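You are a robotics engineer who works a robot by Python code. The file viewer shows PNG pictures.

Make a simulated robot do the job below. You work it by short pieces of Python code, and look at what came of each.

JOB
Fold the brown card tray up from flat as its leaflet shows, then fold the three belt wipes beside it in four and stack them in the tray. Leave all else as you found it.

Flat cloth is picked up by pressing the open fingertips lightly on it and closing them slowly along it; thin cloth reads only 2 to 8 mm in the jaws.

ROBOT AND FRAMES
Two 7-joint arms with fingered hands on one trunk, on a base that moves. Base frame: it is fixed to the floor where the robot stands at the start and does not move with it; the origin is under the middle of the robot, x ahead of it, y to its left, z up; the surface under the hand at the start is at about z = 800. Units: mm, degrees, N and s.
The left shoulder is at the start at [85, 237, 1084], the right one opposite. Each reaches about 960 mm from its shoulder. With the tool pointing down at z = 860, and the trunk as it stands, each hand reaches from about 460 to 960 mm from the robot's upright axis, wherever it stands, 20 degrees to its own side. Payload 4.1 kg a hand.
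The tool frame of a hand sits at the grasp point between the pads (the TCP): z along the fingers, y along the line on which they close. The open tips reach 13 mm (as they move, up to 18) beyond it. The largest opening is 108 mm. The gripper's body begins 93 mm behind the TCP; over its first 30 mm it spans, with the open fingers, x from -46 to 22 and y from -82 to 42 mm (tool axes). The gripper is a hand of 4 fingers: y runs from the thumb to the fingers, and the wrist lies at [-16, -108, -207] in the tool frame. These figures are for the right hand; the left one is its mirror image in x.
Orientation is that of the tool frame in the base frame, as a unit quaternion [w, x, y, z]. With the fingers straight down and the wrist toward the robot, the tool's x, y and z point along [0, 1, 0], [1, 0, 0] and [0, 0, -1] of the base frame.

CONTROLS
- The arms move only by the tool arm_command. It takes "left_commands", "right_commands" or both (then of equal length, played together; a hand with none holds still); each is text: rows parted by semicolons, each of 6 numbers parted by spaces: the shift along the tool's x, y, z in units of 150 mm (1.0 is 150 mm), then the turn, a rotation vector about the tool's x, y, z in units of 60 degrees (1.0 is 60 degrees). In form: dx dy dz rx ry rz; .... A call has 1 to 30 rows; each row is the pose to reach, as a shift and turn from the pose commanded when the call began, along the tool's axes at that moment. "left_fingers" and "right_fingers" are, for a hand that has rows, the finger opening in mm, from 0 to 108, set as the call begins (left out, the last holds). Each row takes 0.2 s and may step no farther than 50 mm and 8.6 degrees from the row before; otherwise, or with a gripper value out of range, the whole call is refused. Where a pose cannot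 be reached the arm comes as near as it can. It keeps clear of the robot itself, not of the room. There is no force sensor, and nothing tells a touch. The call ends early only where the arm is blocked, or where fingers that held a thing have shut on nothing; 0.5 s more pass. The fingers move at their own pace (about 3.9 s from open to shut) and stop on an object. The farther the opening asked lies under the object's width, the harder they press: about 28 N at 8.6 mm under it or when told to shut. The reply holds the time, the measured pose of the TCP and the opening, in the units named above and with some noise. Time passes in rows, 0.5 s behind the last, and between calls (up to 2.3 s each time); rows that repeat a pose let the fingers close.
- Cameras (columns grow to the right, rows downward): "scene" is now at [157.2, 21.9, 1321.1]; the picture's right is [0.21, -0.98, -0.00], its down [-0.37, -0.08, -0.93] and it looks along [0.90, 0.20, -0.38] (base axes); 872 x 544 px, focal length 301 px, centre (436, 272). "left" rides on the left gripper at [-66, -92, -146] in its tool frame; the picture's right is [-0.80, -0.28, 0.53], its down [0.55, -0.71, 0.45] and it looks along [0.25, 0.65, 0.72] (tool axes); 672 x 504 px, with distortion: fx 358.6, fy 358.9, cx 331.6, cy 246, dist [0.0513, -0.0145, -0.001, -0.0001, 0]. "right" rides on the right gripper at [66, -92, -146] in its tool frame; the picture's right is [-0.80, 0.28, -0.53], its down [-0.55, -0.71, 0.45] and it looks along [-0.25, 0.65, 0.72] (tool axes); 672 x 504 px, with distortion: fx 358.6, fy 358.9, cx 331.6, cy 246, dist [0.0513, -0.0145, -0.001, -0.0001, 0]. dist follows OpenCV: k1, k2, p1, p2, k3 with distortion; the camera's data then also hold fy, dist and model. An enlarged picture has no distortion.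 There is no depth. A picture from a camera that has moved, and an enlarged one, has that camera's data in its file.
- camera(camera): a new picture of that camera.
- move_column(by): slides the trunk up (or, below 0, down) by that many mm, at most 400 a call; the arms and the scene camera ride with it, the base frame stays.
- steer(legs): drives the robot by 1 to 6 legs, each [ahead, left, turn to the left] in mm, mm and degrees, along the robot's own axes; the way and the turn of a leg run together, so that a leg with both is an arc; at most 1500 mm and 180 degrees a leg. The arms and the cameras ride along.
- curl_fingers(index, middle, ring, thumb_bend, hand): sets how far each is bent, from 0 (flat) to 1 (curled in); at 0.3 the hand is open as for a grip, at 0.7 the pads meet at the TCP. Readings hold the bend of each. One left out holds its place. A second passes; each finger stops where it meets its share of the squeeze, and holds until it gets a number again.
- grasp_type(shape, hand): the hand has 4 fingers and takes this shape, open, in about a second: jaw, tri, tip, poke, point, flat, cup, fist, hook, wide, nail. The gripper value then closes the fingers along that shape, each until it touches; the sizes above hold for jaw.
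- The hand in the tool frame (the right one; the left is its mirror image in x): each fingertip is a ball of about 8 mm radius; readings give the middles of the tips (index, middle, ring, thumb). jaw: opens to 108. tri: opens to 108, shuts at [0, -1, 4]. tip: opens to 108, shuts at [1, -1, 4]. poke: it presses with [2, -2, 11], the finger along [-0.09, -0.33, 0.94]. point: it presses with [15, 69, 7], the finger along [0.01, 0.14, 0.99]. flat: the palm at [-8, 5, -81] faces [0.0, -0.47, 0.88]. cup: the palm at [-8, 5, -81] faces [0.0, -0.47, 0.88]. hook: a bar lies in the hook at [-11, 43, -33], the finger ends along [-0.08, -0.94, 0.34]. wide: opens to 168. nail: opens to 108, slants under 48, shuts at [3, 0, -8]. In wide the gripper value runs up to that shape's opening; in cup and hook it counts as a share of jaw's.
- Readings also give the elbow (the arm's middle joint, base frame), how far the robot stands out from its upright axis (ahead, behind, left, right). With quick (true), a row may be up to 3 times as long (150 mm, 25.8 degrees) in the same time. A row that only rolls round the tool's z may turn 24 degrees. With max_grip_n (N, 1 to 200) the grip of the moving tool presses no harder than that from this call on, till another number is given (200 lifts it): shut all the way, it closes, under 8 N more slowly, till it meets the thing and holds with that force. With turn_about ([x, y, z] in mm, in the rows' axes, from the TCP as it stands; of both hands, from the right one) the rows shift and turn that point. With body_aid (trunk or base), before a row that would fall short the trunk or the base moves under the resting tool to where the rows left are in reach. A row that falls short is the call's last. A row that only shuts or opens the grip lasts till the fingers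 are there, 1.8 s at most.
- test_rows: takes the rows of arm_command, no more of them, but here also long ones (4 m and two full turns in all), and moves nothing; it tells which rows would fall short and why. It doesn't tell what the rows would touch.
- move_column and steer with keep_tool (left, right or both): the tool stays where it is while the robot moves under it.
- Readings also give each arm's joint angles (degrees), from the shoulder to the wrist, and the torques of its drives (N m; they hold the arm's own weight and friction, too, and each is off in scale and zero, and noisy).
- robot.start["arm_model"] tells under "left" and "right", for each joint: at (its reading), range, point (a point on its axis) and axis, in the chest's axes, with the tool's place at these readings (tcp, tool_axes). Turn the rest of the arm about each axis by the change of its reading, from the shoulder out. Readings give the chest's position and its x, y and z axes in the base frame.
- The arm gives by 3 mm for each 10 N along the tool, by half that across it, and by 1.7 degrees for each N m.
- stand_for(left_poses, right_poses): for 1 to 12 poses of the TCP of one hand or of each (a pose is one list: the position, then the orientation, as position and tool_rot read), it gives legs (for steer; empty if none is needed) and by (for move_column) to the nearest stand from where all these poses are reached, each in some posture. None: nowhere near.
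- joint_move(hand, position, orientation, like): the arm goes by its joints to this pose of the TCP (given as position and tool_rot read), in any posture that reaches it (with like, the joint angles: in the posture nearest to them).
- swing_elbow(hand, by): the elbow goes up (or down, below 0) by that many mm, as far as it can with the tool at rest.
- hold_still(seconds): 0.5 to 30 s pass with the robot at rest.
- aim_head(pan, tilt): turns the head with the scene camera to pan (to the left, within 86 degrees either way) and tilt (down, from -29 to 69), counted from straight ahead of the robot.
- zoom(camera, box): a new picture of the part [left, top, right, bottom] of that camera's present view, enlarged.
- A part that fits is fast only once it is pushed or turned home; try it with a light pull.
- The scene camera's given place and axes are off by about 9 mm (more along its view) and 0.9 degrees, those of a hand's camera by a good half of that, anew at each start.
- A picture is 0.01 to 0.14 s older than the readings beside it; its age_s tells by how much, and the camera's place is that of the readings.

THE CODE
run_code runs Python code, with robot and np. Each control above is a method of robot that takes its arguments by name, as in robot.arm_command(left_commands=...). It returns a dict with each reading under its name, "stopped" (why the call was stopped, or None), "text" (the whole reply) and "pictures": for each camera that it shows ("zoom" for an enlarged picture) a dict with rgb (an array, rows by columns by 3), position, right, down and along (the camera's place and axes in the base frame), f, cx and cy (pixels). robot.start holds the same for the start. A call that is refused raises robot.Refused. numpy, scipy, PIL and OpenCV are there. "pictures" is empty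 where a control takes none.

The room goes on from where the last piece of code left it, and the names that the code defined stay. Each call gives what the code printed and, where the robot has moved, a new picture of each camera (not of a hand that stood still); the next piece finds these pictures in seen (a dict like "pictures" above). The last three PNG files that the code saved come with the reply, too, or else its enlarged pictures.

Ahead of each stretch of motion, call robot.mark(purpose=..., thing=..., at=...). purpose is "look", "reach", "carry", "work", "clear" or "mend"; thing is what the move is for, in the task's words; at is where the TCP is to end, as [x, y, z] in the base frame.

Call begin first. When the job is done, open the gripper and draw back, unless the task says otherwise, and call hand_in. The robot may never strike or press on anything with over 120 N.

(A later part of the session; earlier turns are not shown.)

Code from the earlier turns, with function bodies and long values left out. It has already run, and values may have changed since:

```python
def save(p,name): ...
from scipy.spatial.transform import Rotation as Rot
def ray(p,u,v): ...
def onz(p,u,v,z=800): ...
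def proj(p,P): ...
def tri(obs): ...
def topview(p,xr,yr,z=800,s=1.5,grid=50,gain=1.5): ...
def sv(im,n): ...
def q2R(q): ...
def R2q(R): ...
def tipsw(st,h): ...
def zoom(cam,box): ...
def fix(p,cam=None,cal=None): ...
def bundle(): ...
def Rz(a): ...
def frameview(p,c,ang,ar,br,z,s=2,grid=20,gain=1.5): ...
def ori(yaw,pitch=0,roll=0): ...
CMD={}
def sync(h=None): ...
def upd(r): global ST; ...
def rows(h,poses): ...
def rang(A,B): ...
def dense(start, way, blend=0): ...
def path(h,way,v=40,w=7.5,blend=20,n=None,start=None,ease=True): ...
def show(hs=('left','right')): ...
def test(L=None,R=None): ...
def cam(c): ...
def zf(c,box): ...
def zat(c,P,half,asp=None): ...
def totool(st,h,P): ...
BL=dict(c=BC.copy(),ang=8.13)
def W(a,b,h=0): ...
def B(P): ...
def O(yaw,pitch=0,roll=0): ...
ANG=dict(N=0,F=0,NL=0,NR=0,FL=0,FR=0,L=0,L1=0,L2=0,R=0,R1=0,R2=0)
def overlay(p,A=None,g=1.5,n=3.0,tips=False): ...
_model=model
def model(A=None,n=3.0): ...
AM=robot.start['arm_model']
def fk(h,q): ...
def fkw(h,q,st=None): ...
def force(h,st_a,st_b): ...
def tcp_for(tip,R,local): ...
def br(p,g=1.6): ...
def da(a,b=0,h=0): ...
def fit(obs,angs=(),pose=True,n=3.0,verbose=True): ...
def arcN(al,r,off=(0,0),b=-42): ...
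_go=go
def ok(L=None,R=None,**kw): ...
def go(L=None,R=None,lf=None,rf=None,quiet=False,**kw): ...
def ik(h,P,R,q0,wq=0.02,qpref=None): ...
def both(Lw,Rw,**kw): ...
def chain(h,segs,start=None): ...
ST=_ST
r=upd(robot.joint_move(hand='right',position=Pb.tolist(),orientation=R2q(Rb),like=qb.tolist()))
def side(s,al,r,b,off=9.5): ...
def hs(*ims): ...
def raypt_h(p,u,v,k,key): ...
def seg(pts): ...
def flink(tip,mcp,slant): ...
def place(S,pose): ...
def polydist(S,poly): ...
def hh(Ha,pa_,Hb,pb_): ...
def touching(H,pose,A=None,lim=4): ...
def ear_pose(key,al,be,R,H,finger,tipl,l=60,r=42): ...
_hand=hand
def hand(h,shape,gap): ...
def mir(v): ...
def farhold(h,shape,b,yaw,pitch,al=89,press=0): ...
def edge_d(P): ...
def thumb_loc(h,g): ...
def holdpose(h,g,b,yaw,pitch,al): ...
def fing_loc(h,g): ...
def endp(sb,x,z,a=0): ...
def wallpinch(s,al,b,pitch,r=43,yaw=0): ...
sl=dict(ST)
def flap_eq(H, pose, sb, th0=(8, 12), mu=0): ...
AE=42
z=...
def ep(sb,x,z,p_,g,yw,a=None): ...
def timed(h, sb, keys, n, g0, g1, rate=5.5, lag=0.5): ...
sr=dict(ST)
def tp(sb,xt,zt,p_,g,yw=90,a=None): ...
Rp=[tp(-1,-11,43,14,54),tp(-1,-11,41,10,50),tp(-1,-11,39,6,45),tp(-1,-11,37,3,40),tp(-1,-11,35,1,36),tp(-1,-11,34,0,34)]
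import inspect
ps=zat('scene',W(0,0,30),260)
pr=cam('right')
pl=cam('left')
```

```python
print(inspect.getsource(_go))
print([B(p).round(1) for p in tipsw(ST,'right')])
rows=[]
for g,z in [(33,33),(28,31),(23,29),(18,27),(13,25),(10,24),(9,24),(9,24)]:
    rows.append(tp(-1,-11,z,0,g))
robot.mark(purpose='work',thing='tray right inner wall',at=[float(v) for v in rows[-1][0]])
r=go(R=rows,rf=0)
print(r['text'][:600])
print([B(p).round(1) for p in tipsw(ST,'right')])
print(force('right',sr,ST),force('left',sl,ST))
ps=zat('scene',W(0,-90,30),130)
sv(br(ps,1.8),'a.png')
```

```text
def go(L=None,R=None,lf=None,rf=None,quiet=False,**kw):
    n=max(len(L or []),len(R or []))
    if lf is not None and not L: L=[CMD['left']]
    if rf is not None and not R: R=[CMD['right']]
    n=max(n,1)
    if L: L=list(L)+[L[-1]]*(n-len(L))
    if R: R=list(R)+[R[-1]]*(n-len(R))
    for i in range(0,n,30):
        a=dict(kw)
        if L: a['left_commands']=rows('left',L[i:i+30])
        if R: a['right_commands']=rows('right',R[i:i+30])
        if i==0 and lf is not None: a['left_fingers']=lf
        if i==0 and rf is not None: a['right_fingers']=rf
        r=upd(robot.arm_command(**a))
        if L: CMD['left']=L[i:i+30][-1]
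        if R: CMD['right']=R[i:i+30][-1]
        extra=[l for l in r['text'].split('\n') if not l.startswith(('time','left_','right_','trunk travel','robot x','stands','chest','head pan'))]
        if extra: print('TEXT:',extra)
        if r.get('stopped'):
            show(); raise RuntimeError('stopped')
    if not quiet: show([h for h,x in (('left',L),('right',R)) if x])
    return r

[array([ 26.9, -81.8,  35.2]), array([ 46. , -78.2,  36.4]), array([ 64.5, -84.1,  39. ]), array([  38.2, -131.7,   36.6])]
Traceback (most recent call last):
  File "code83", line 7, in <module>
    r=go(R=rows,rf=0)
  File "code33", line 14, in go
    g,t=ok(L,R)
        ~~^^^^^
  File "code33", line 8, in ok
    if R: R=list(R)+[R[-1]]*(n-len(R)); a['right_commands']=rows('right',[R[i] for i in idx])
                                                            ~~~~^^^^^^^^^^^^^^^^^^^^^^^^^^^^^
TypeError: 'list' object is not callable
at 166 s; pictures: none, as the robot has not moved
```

```python
import linecache,re
RW=rows
found=[]
for k,v in linecache.cache.items():
    if k.startswith('code') and len(v)>2:
        s=''.join(v[2])
        if 'def rows(' in s: found.append((k,s))
for k,s in found:
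    i=s.index('def rows('); print(k, s[i:i+900]); print('-----')
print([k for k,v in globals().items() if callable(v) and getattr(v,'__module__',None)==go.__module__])
```

```text
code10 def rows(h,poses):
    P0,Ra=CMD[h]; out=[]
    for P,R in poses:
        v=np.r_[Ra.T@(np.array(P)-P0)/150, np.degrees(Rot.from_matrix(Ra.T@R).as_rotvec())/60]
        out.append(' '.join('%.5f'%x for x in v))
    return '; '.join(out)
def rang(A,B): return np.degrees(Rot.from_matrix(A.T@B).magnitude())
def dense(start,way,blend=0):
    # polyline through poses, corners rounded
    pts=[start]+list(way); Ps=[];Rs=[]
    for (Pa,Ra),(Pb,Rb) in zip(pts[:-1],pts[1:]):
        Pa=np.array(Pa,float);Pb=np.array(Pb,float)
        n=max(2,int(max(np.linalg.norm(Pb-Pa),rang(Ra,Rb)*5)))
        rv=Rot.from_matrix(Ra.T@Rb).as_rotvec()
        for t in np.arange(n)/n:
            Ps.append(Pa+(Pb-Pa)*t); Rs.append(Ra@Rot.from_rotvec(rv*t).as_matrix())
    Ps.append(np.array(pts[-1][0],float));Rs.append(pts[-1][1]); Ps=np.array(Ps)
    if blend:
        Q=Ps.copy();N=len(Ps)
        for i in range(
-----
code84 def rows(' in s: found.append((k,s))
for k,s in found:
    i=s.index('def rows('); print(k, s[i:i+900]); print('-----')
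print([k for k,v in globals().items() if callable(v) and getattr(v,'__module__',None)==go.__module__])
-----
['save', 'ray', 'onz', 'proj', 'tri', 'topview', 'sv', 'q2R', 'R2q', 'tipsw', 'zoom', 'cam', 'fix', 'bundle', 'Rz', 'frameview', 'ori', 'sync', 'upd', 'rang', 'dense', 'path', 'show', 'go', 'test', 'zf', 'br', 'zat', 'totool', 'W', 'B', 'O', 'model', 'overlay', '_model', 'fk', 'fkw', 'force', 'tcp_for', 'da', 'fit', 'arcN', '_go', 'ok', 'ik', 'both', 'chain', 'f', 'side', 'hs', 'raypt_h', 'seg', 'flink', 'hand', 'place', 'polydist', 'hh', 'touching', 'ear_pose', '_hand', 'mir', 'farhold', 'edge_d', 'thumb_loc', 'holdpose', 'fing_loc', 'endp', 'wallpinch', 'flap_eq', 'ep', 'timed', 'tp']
at 166 s; pictures: none, as the robot has not moved
```

```python
def rows(h,poses):
    P0,Ra=CMD[h]; out=[]
    for P,R in poses:
        v=np.r_[Ra.T@(np.array(P)-P0)/150, np.degrees(Rot.from_matrix(Ra.T@R).as_rotvec())/60]
        out.append(' '.join('%.5f'%x for x in v))
    return '; '.join(out)
print(rows('right',RW))
robot.mark(purpose='work',thing='tray right inner wall',at=[float(v) for v in RW[-1][0]])
r=go(R=RW,rf=0)
print([B(p).round(1) for p in tipsw(ST,'right')])
print(force('right',sr,ST),force('left',sl,ST))
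ps=zat('scene',W(0,-90,30),130)
sv(br(ps,1.8),'a.png')
```

```text
-0.00052 -0.00333 0.00667 0.00000 0.00000 0.00000; -0.00311 -0.02000 0.02000 0.00000 0.00000 0.00000; -0.00570 -0.03667 0.03333 0.00000 0.00000 0.00000; -0.00830 -0.05333 0.04667 0.00000 0.00000 0.00000; -0.01089 -0.07000 0.06000 0.00000 0.00000 0.00000; -0.01244 -0.08000 0.06667 0.00000 0.00000 0.00000; -0.01296 -0.08333 0.06667 0.00000 0.00000 0.00000; -0.01296 -0.08333 0.06667 0.00000 0.00000 0.00000
STOPPED: stopped in row 7 (right hand): the held thing left the tool; the commanded pose is now the measured one
TEXT: ["right joints allow a turn about the tool's z of: [130.0, -120.0]", 'stopped in row 7 (right hand): the held thing left the tool; the commanded pose is now the measured one']
left pos [781.7 -63.8 846.1] err [1.6 0.2 4.8] aerr 0.7 gap 0.0 q [50.6, 23.0, -59.9, 89.5, 14.2, -76.0, 70.4] elb [410.0, 178.0, 999.0]
   tips [[-7.3, 4.7, 4.0], [7.0, 3.6, 3.8], [27.8, 2.0, -1.2], [-1.6, -9.3, 1.7]] tq [20.96, 2.62, 8.41, 5.85, -1.48, 0.48, 0.18]
right pos [ 752.4 -238.3  830.1] err [-2.   4.1  3.6] aerr 0.3 gap 27.4 q [52.6, 39.2, -47.4, 81.2, 93.0, -71.8, -54.6] elb [509.0, -545.0, 1058.0]
   tips [[9.6, 20.6, 3.4], [-10.0, 22.0, 4.3], [-28.3, 20.7, -0.2], [0.3, -15.4, 2.0]] tq [20.99, 9.46, 8.86, 2.27, -1.59, -0.05, 0.17]
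Traceback (most recent call last):
  File "code85", line 9, in <module>
    r=go(R=RW,rf=0)
  File "code33", line 16, in go
    r=_go(L,R,lf,rf,quiet,**kw)
  File "code10", line 74, in go
    show(); raise RuntimeError('stopped')
            ^^^^^^^^^^^^^^^^^^^^^^^^^^^^^
RuntimeError: stopped
at 168 s; pictures: scene, right
```

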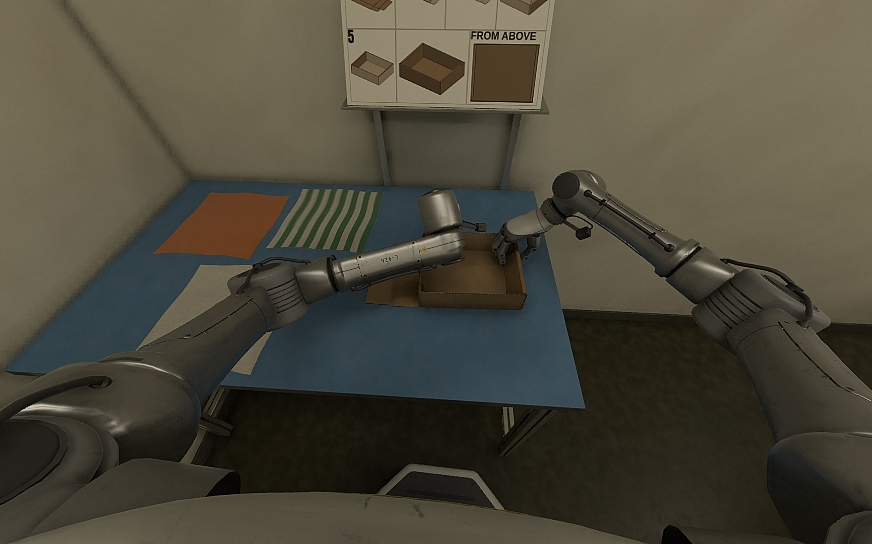

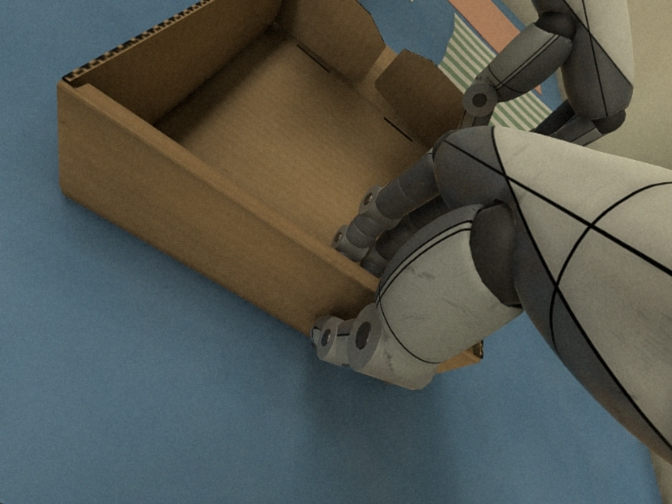

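```python
sync('right')
print(ST['text'])
print([B(p).round(1) for p in tipsw(ST,'right')])
print(force('right',sr,ST),force('left',sl,ST))
ps=zat('scene',W(0,-90,30),150)
sv(hs(br(ps,1.8),overlay(ps,tips=True)),'a.png')
pr=zat('right',W(20,-110,40),110)
sv(br(pr,1.8),'b.png')
sv(br(cam('left'),1.6),'c.png')
```

```text
time: 167.7
left_position: [781.7, -63.8, 846.1]
left_tool_rot: [0.04, 0.658, 0.75, 0.042]
left_finger_gap: 0.0
left_shape: jaw
left_bend: [0.71, 0.71, 0.71, 0.67]
left_fingertips: [[-7.3, 4.7, 4.0], [7.0, 3.6, 3.8], [27.8, 2.0, -1.2], [-1.6, -9.3, 1.7]]
left_joint angles: [50.6, 23.0, -59.9, 89.5, 14.2, -76.0, 70.4]
left_joint torques: [20.96, 2.62, 8.41, 5.85, -1.48, 0.48, 0.18]
left_elbow: [410.0, 178.0, 999.0]
right_position: [752.4, -238.3, 830.1]
right_tool_rot: [-0.001, -0.1, 0.995, 0.002]
right_finger_gap: 27.4
right_shape: jaw
right_bend: [0.61, 0.6, 0.61, 0.62]
right_fingertips: [[9.6, 20.6, 3.4], [-10.0, 22.0, 4.3], [-28.3, 20.7, -0.2], [0.3, -15.4, 2.0]]
right_joint angles: [52.6, 39.2, -47.4, 81.2, 93.0, -71.8, -54.6]
right_joint torques: [20.99, 9.46, 8.86, 2.27, -1.59, -0.05, 0.17]
right_elbow: [509.0, -545.0, 1058.0]
right joints allow a turn about the tool's z of: [130.0, -120.0]
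trunk travel left (down, up): [-715.0, 225.0]
robot x, y, heading: [64.6, -191.2, 8.4]
stands out: [770.0, 290.0, 390.0, 500.0]
chest position: [70.5, -190.7, 1208.2]
chest axes: [[0.9899, 0.1415, -0.0046], [-0.1415, 0.9899, 0.0004], [0.0046, 0.0002, 1.0]]
head pan, tilt: [4.9, 49.9]
stopped in row 7 (right hand): the held thing left the tool; the commanded pose is now the measured one
[array([ 28.6, -96.8,  26.8]), array([ 48.2, -95.4,  25.9]), array([ 66.5, -96.7,  30.3]), array([  37.9, -132.8,   28. ])]
[-7.2  3.9  1.5] [-0.1 -0.1  0.1]
at 168 s; pictures: a.png, b.png, c.png
```

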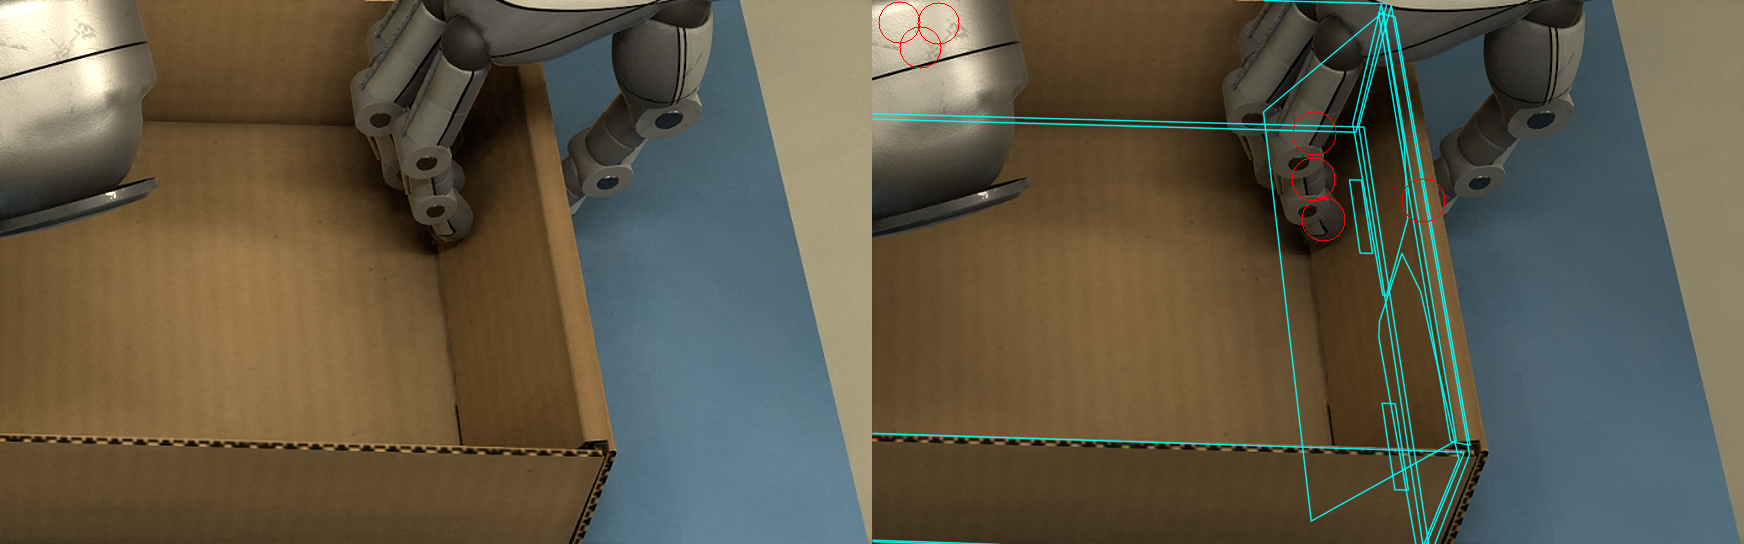

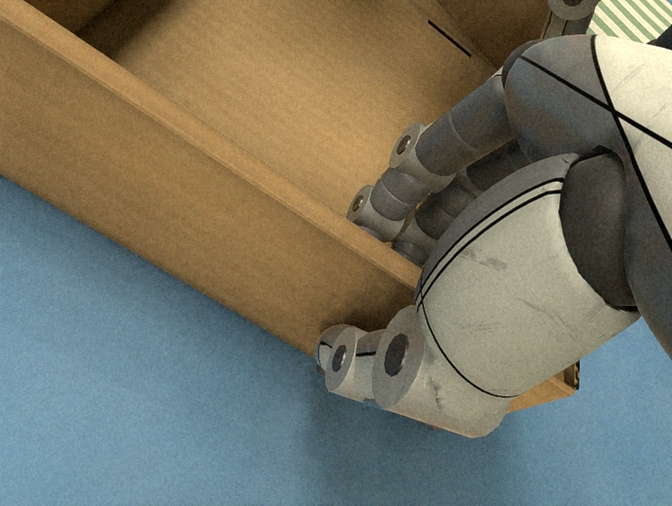

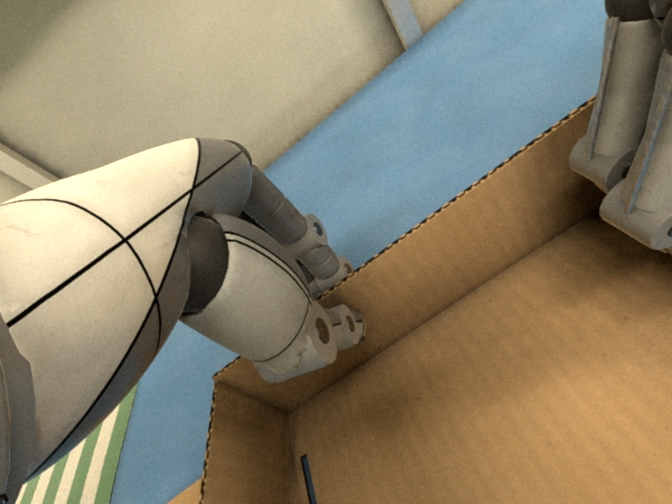

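```python
ks=sorted([k for k in linecache.cache if re.fullmatch(r'code\d+',k)],key=lambda s:int(s[4:]))
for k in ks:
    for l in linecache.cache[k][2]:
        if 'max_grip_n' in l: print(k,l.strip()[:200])
r=robot.camera(camera='right'); print(r.keys()); print(r['text'])
ps=zat('scene',W(-30,-105,30),75)
sv(br(ps,2.2),'a.png')
```

```text
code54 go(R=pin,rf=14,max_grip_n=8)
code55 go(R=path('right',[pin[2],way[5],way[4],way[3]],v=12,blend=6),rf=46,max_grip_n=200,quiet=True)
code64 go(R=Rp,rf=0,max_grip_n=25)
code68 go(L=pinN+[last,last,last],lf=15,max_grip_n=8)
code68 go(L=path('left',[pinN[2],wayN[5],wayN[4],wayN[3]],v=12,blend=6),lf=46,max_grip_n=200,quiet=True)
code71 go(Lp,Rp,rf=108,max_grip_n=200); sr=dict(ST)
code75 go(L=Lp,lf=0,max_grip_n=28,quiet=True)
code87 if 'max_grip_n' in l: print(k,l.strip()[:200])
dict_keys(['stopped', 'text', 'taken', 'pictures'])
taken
at 168 s; pictures: a.png
```

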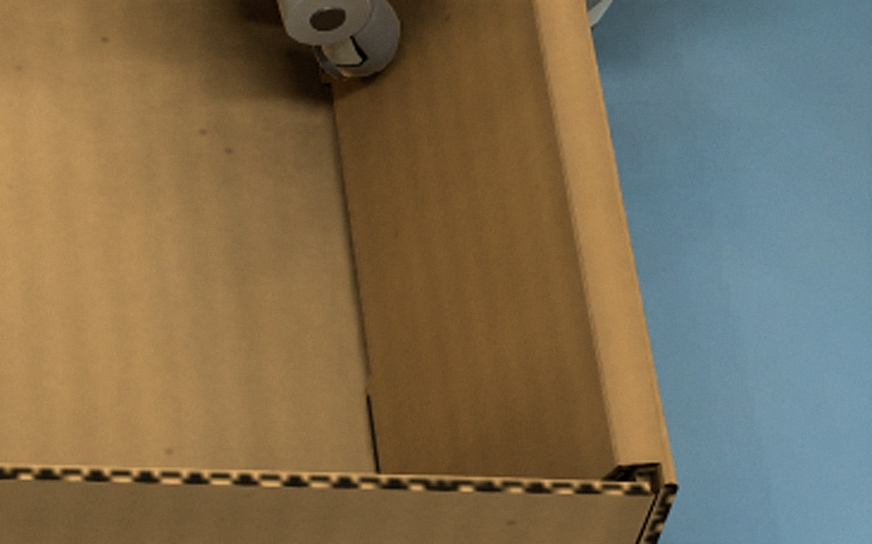

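```python
Rr=O(90,0)
RW=[(W(38,-118.5,27),Rr),(W(38,-119.5,25),Rr)]+[(W(38,-120,24),Rr)]*5
robot.mark(purpose='work',thing='tray right inner wall',at=[float(v) for v in RW[-1][0]])
try:
    r=go(R=RW,rf=0)
except RuntimeError as e:
    print(e); sync('right')
print([B(p).round(1) for p in tipsw(ST,'right')])
print(force('right',sr,ST),force('left',sl,ST))
ps=zat('scene',W(0,-90,30),150)
sv(br(ps,1.8),'a.png')
```

```text
TEXT: ["right joints allow a turn about the tool's z of: [130.0, -120.0]"]
right pos [ 752.9 -239.4  829.7] err [0.2 1.5 5.7] aerr 0.4 gap 21.9 q [52.5, 39.2, -47.3, 80.9, 93.0, -71.6, -55.0] elb [508.0, -545.0, 1058.0]
   tips [[10.0, 19.1, 3.5], [-8.8, 19.9, 3.5], [-26.5, 18.5, 0.5], [-0.3, -13.4, 1.5]] tq [14.37, 8.77, 4.37, 0.66, -2.21, -0.69, 0.09]
[array([ 28.5, -99.5,  26.3]), array([ 47.3, -98.7,  26.3]), array([  64.9, -100.1,   29.4]), array([  38.8, -132. ,   28.1])]
[-7.4  4.3 12.9] [ 0.3 -1.7  0. ]
at 170 s; pictures: scene, right, a.png
```

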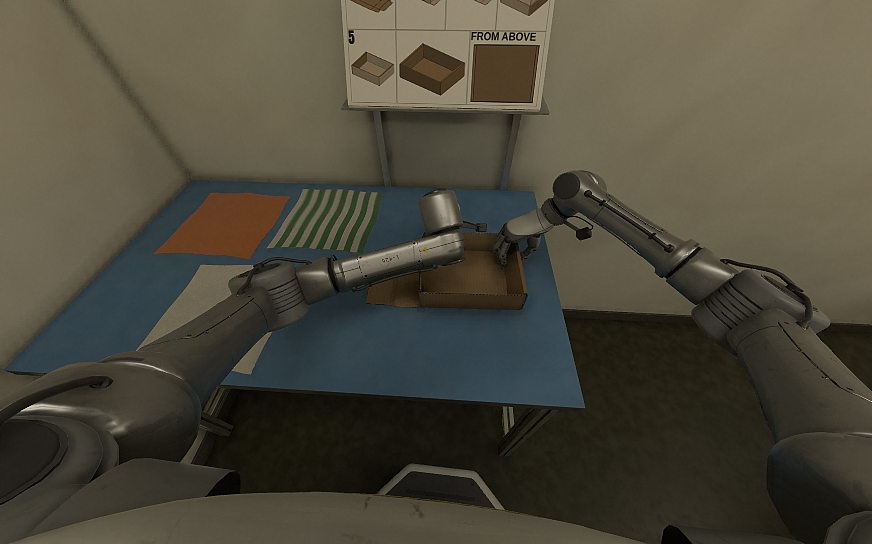

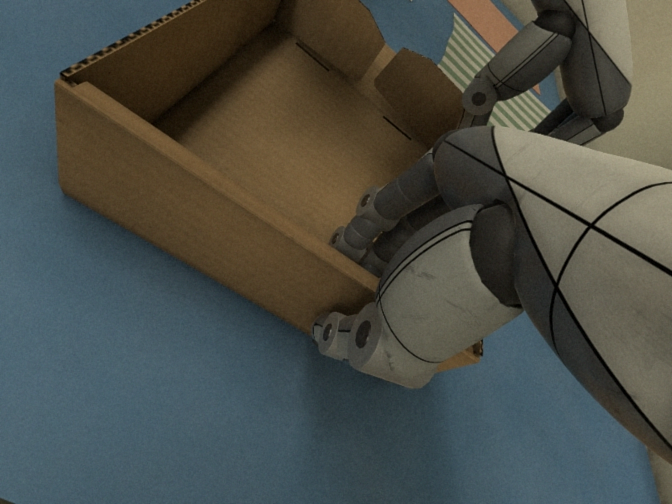

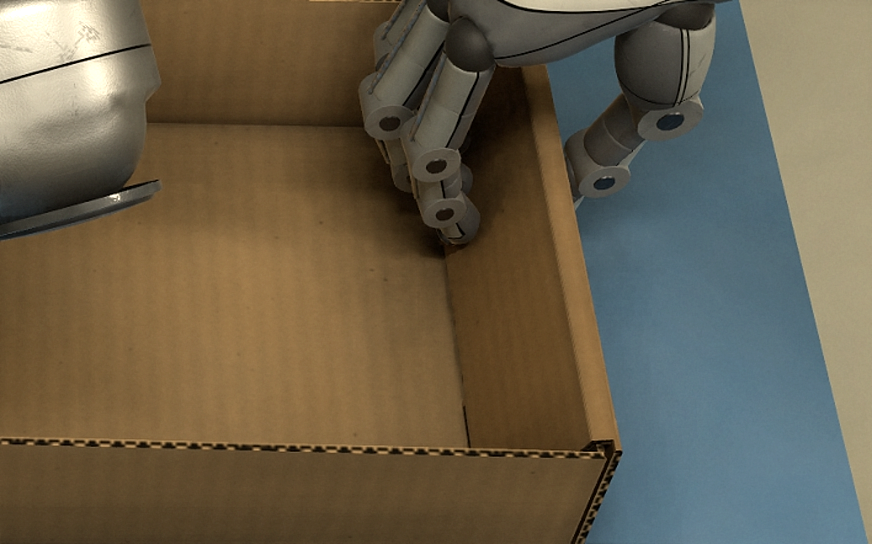

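```python
ps=zat('scene',W(-40,-110,30),80)
for nm,(u,v,z) in {}.items(): pass
im=overlay(ps,{'R':90,'R1':90,'R2':78},g=2.0,n=1.5)
sv(hs(br(ps,2.0),im),'a.png')
pr=zat('right',W(-85,-120,45),50); sv(hs(br(pr,2),overlay(pr,{'R':90,'R1':90,'R2':78},g=2.0,n=1.5)),'b.png')
```

```text
at 170 s; pictures: a.png, b.png
```

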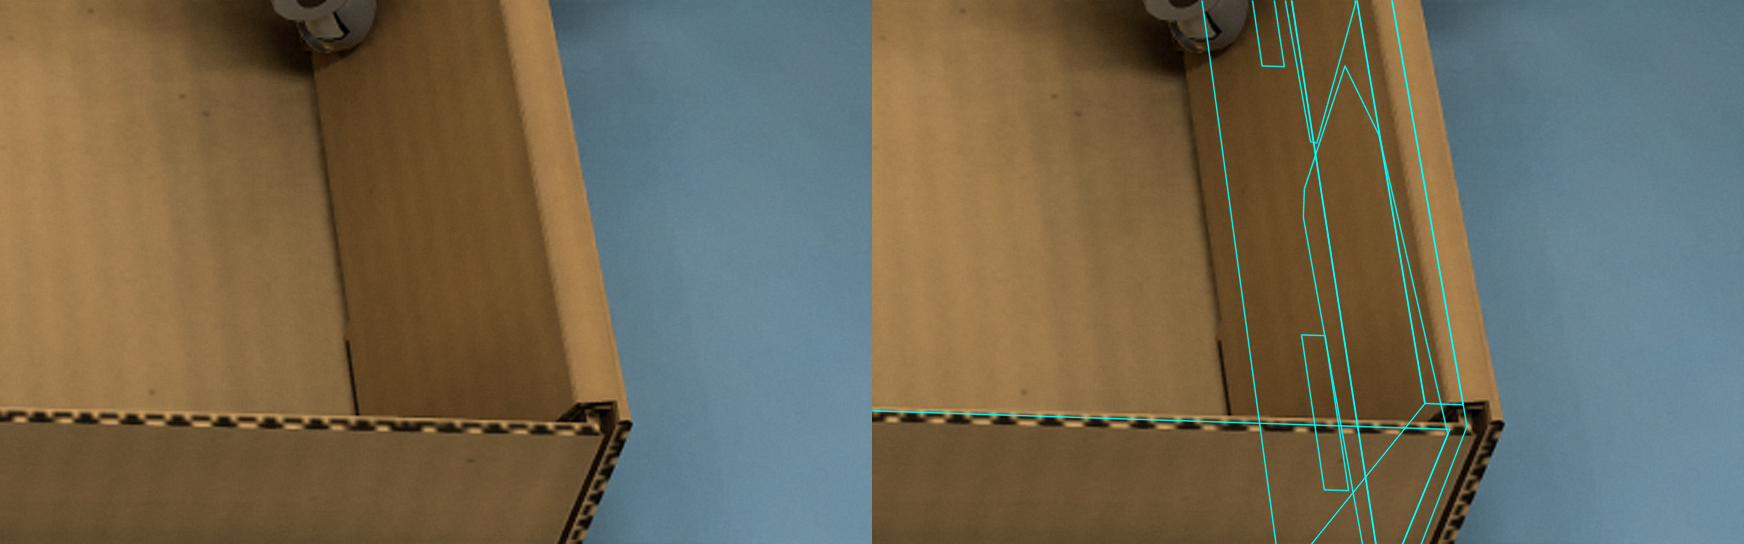

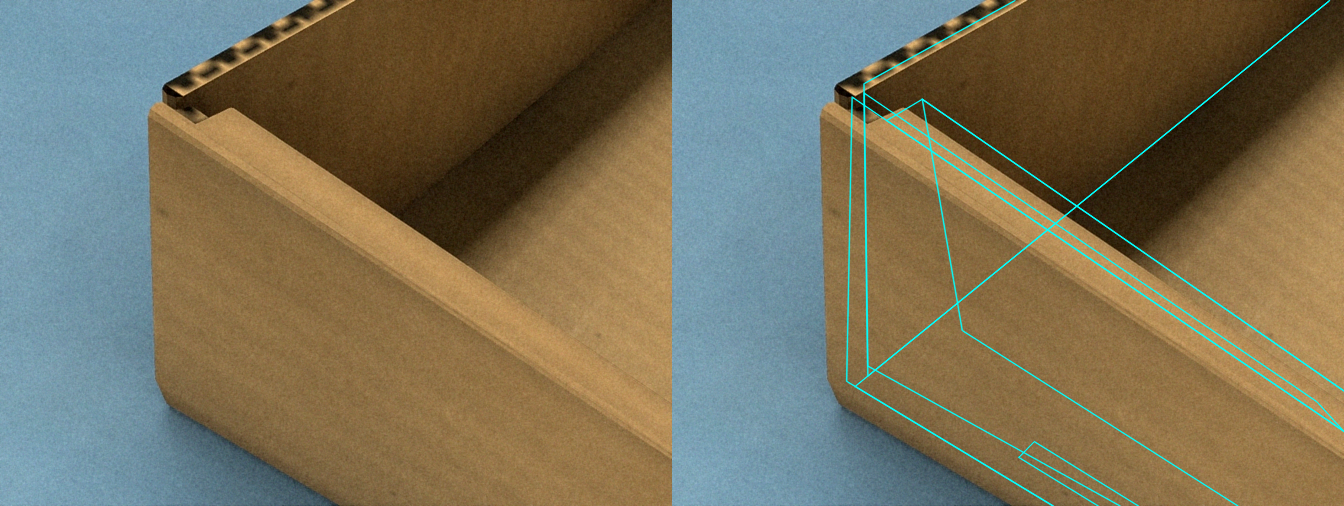

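```python
RW=[(W(38,-119.5,27),O(90,2)),(W(38,-120,29),O(90,4.5)),(W(38,-120.5,30),O(90,7)),(W(38,-121,30),O(90,9.5)),(W(38,-121,30),O(90,12))]+[(W(38,-121,30),O(90,12))]*2
robot.mark(purpose='work',thing='tray right inner wall',at=[float(v) for v in RW[-1][0]])
try:
    r=go(R=RW,rf=0)
except RuntimeError as e:
    print(e); sync('right')
print([B(p).round(1) for p in tipsw(ST,'right')])
print(force('right',sr,ST),force('left',sl,ST))
ps=zat('scene',W(0,-90,30),150)
sv(br(ps,1.8),'a.png')
```

```text
TEXT: ["right joints allow a turn about the tool's z of: [140.0, -120.0]"]
right pos [ 752.8 -243.5  828.9] err [-0.1 -1.7 -1.1] aerr 0.4 gap 13.8 q [48.7, 39.1, -40.5, 76.9, 101.8, -71.6, -64.7] elb [495.0, -554.0, 1040.0]
   tips [[6.9, 11.6, 4.1], [-10.4, 12.5, 3.6], [-27.7, 14.6, -1.0], [1.4, -7.8, -0.1]] tq [24.34, 6.84, 10.46, 4.02, 0.67, 0.75, 0.23]
[array([  30.6, -110.4,   27.2]), array([  47.9, -109.6,   27.9]), array([  65.2, -108.4,   32.8]), array([  36.2, -130.3,   27.4])]
[-4.  -2.2 -2.7] [0.4 2.6 1.5]
at 172 s; pictures: scene, right, a.png
```

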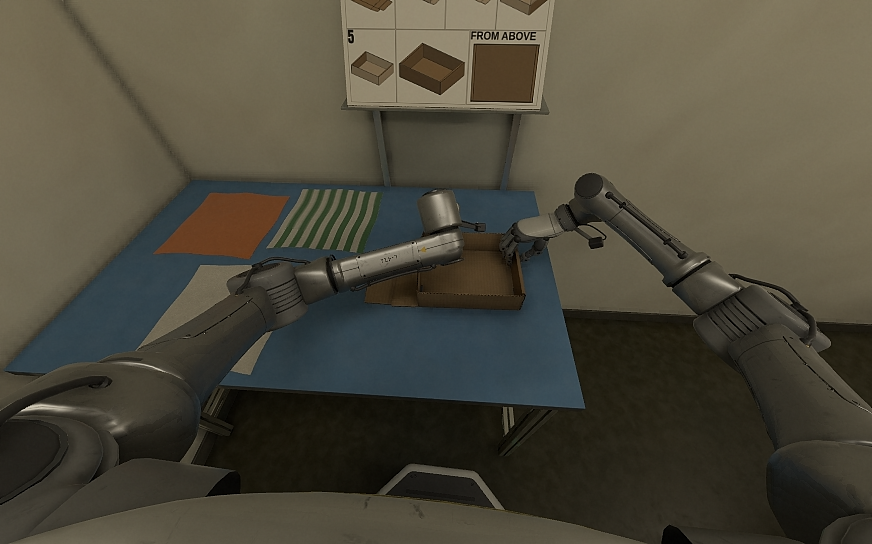

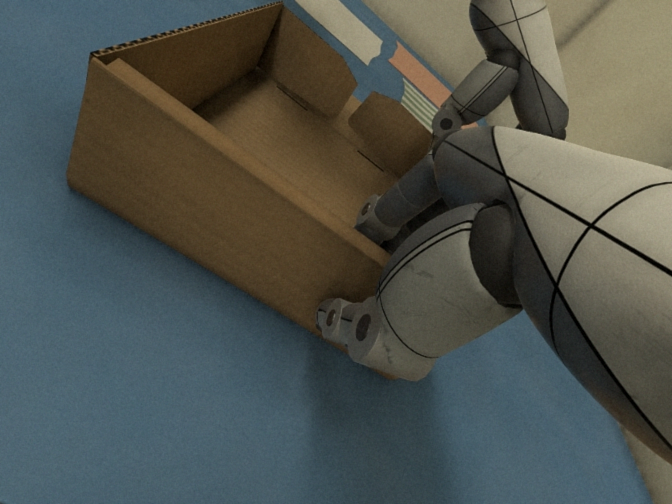

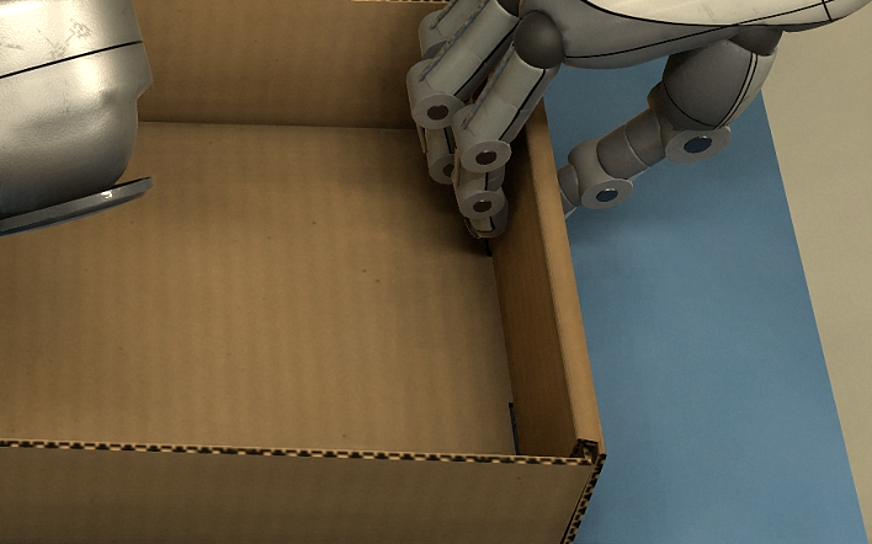

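```python
print(ST['text'][-600:])
ps=zat('scene',W(-50,-117,20),60)
pr=zat('right',W(-85,-120,55),35); 
sv(hs(br(ps,2.2),br(pr,2)),'a.png'); ps_before=ps; pr_before=pr
```

```text
[[6.9, 11.6, 4.1], [-10.4, 12.5, 3.6], [-27.7, 14.6, -1.0], [1.4, -7.8, -0.1]]
right_joint angles: [48.7, 39.1, -40.5, 76.9, 101.8, -71.6, -64.7]
right_joint torques: [24.34, 6.84, 10.46, 4.02, 0.67, 0.75, 0.23]
right_elbow: [495.0, -554.0, 1040.0]
right joints allow a turn about the tool's z of: [140.0, -120.0]
trunk travel left (down, up): [-715.0, 225.0]
robot x, y, heading: [64.6, -191.1, 8.4]
stands out: [770.0, 290.0, 390.0, 510.0]
chest position: [70.7, -191.0, 1208.3]
chest axes: [[0.9899, 0.1417, -0.0047], [-0.1417, 0.9899, 0.0007], [0.0047, -0.0001, 1.0]]
head pan, tilt: [4.9, 49.9]
at 172 s; pictures: a.png
```

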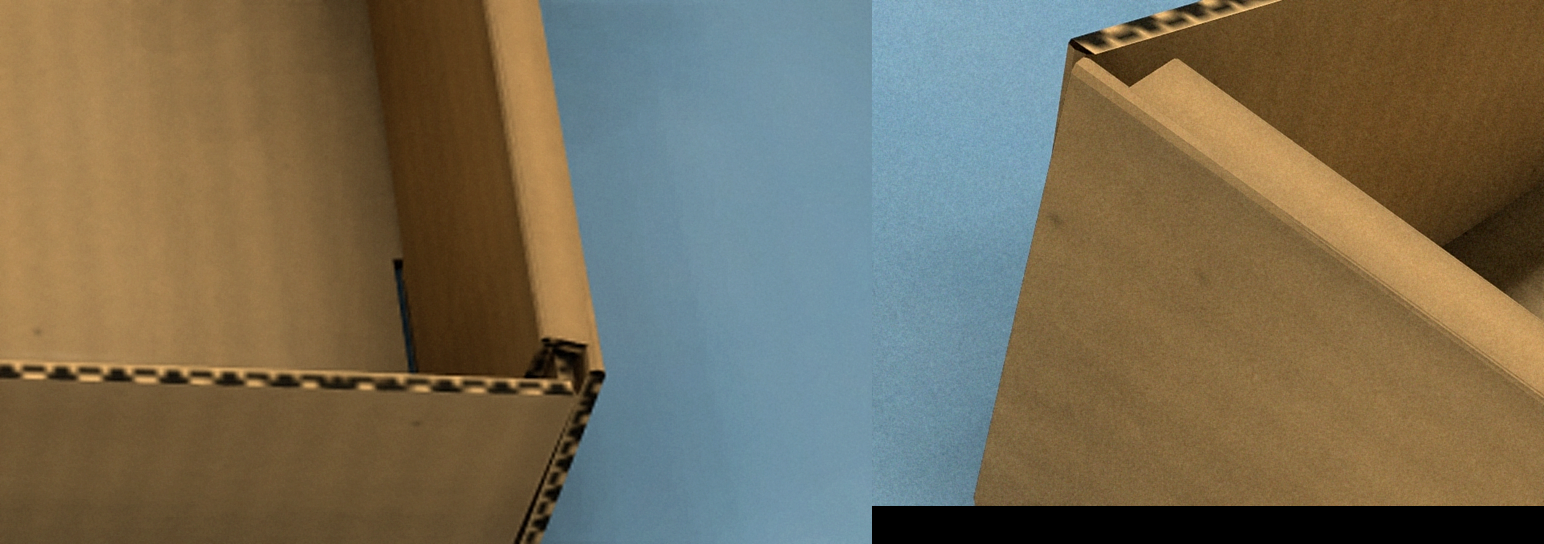

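```python
RW=[(W(38,-121,28),O(90,9)),(W(38,-120.5,26),O(90,5)),(W(38,-120.5,24),O(90,1)),(W(38,-120.5,22),O(90,-3)),(W(38,-120.5,21),O(90,-5))]
robot.mark(purpose='work',thing='tray right inner wall',at=[float(v) for v in RW[-1][0]])
try:
    r=go(R=RW)
except RuntimeError as e:
    print(e); sync('right')
print([B(p).round(1) for p in tipsw(ST,'right')])
print(force('right',sr,ST),force('left',sl,ST))
ps=zat('scene',W(-50,-117,20),60)
pr=zat('right',W(-85,-120,55),35); 
sv(hs(br(ps,2.2),br(pr,2)),'a.png')
```

```text
TEXT: ["right joints allow a turn about the tool's z of: [120.0, -130.0]"]
right pos [ 752.8 -241.6  827.8] err [-0.  -0.3  6.8] aerr 0.3 gap 13.8 q [53.8, 38.8, -49.6, 82.1, 88.7, -72.9, -51.4] elb [513.0, -540.0, 1062.0]
   tips [[9.3, 11.0, 3.1], [-10.5, 12.5, 2.0], [-28.3, 11.9, -0.7], [1.1, -8.3, -0.3]] tq [14.83, 5.37, 4.94, 1.88, -1.02, 0.02, 0.13]
[array([  28.6, -110.1,   23.7]), array([  48.4, -108.4,   24.8]), array([  66.2, -108.8,   27.6]), array([  36.8, -129. ,   28.8])]
[-6.6 -0.6 12.5] [-0.9  1.9  1.7]
at 173 s; pictures: scene, right, a.png
```

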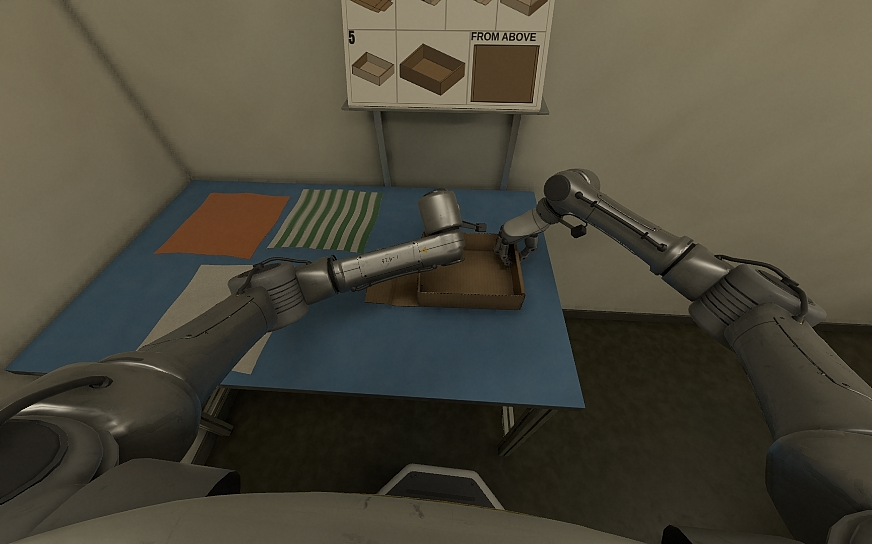

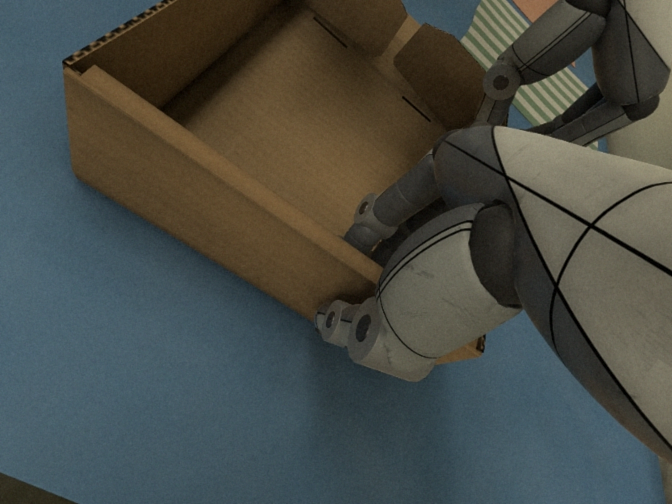

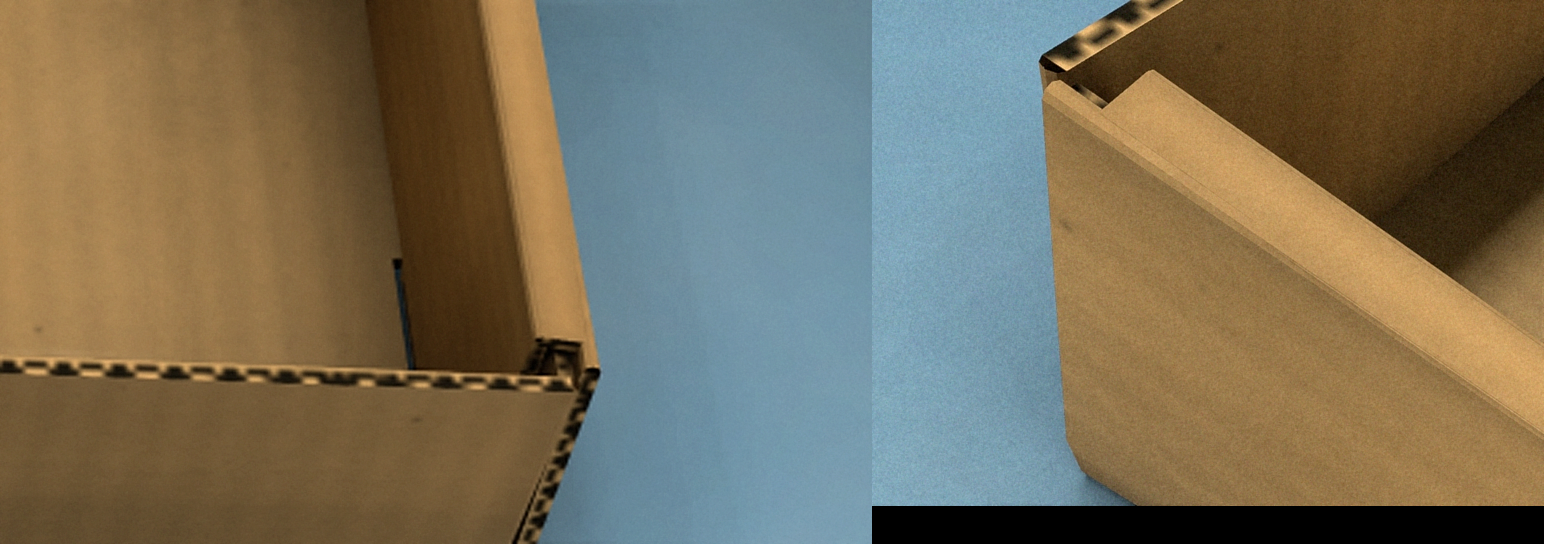

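```python
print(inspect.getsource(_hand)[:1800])
rhold=wallpinch(1,90,-46,7); HR0=hand('right','jaw',3)
print('R hold',rhold[0].round(),ik('right',*rhold,[50,23,-60,89,14,-76,0]),ik('right',*rhold,ST['right_joint angles']),ST['right_joint angles'])
print(AM['right']['range'],AM['left']['range'])
q=ST['left_joint angles']
for x,z,p_,g,yw,a in [(-160,66,24,108,70,30),(-135,64,24,108,70,30),(-112,64,24,108,72,30),(-100,68,27,97,72,32),(-86,73,33,82,74,35),(-70,80,41,66,76,38),(-54,86,48,55,79,40),(-20,96,52,55,83,42),(12,99,50,55,86,42),(40,90,38,55,88,42),(50,79,30,55,89,42),(55,66,19,55,90,42)]:
    pose=ep(1,x,z,p_,g,yw,a); H=hand('left','jaw',g)
    cl={k:round(float((place(S,pose)[:,2]-S[:,3]-800).min())) for k,S in H.items()}
    q,e=ik('left',*pose,q)
    print((x,z,p_,g),flap_eq(H,pose,1,th0=(0,0)),'hh',round(hh(H,pose,HR0,rhold)),{k:v for k,v in cl.items() if v<60},q,e)
```

```text
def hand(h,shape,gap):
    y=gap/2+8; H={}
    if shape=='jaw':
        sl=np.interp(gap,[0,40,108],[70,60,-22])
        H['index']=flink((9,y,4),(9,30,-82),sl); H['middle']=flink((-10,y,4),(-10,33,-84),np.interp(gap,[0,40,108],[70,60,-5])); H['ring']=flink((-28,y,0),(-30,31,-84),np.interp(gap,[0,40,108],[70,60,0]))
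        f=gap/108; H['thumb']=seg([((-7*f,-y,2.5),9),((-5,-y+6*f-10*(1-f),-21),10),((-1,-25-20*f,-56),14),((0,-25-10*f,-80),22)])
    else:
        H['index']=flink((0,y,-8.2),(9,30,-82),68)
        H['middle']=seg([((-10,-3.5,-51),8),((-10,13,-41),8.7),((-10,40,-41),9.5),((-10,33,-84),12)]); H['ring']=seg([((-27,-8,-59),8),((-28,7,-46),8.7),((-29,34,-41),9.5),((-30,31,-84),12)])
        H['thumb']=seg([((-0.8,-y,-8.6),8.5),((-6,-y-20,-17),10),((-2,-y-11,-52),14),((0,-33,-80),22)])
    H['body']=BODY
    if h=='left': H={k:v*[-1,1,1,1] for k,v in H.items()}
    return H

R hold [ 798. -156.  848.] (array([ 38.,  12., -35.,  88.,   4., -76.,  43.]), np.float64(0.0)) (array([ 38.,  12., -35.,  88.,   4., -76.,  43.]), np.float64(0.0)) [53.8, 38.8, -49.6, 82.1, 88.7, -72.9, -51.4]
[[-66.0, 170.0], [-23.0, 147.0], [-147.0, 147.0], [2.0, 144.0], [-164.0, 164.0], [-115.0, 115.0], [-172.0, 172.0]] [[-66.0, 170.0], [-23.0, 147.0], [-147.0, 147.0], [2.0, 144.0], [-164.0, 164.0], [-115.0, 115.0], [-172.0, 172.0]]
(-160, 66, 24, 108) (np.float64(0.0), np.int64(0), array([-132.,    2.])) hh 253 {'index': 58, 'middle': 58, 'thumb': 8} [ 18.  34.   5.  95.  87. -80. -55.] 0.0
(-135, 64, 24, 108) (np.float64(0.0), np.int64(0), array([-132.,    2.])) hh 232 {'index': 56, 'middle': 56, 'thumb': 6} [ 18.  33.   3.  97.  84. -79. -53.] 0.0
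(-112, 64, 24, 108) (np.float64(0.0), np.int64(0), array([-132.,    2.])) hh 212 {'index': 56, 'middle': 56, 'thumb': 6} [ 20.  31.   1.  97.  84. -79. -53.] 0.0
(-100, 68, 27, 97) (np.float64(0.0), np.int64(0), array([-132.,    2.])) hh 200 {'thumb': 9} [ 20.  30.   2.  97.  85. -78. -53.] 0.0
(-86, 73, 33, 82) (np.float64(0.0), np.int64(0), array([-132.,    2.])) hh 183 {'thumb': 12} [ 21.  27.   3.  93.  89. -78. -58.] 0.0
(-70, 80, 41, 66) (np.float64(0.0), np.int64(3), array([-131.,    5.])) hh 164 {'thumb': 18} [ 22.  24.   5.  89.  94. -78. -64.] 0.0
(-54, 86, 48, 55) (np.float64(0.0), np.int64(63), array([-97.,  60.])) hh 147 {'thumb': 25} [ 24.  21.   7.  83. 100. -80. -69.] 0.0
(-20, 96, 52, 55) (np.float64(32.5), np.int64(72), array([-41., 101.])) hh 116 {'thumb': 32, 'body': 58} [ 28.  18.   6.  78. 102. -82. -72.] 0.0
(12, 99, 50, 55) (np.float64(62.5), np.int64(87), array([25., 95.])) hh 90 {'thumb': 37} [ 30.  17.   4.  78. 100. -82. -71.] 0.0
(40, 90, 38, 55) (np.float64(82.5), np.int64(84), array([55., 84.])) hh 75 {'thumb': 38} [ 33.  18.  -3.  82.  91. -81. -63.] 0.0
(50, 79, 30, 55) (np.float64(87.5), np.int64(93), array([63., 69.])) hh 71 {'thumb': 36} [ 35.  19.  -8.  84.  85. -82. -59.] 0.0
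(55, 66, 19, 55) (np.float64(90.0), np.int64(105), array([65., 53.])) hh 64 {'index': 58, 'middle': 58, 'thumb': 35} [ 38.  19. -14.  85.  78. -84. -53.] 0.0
at 173 s; pictures: none, as the robot has not moved
```

```python
lp1=wallpinch(1,88.5,46,6.5)
Lp=[(lp1[0]+[0,0,-3],lp1[1]),lp1,(lp1[0]+[0,0,3],lp1[1])]
Lp+=path('left',[(lp1[0]+[0,0,45],lp1[1]),(W(90,85,115),O(-12,8))],start=Lp[-1],v=25,blend=12)
Rp=[(W(38,-120.5,25),O(90,-3)),(W(38,-120.5,28),O(90,-1)),(W(38,-120,31),O(90,0))]
Rp+=path('right',[(W(38,-119,88),O(88,0))],start=Rp[-1],v=20,n=len(Lp)-3)
print(len(Lp),len(Rp))
robot.mark(purpose='clear',thing='right end wall of the card tray',at=Rp[-1][0].round().tolist())
go(Lp,Rp,lf=108,rf=40)
ANG.update(R=90,R1=90,R2=90,N=90,F=90)
ps=zat('scene',W(0,0,30),240); pr=cam('right')
sv(hs(br(ps,1.7),overlay(ps,n=1.5)),'a.png')
p1=zat('scene',W(0,-117,20),130); p2=zat('right',W(-85,-120,55),35)
sv(hs(br(p1,2),br(p2,2)),'b.png')
```

```text
8 8
TEXT: ["left joints allow a turn about the tool's z of: [210.0, -60.0]", "right joints allow a turn about the tool's z of: [140.0, -130.0]"]
left pos [763.5 -28.4 919.1] err [0.5 1.2 4.1] aerr 0.3 gap 104.2 q [51.5, 32.3, -55.2, 102.9, 22.0, -77.2, 61.8] elb [401.0, 235.0, 1028.0]
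   tips [[-8.0, 61.2, 4.5], [9.6, 61.2, 5.0], [28.2, 61.5, -0.1], [7.2, -61.1, 2.4]] tq [21.8, 5.17, 9.69, 4.89, -1.52, 0.56, 0.01]
right pos [ 753.6 -240.7  886. ] err [ 1.1 -0.8 -2. ] aerr 0.3 gap 39.6 q [55.3, 42.6, -46.1, 86.5, 94.3, -73.6, -47.9] elb [514.0, -560.0, 1084.0]
   tips [[8.5, 27.0, 3.9], [-8.8, 27.8, 3.9], [-27.9, 27.9, 0.8], [-2.7, -28.2, 2.7]] tq [22.8, 7.92, 10.05, 2.75, -0.66, 0.21, 0.19]
at 176 s; pictures: scene, right, left, a.png, b.png
```

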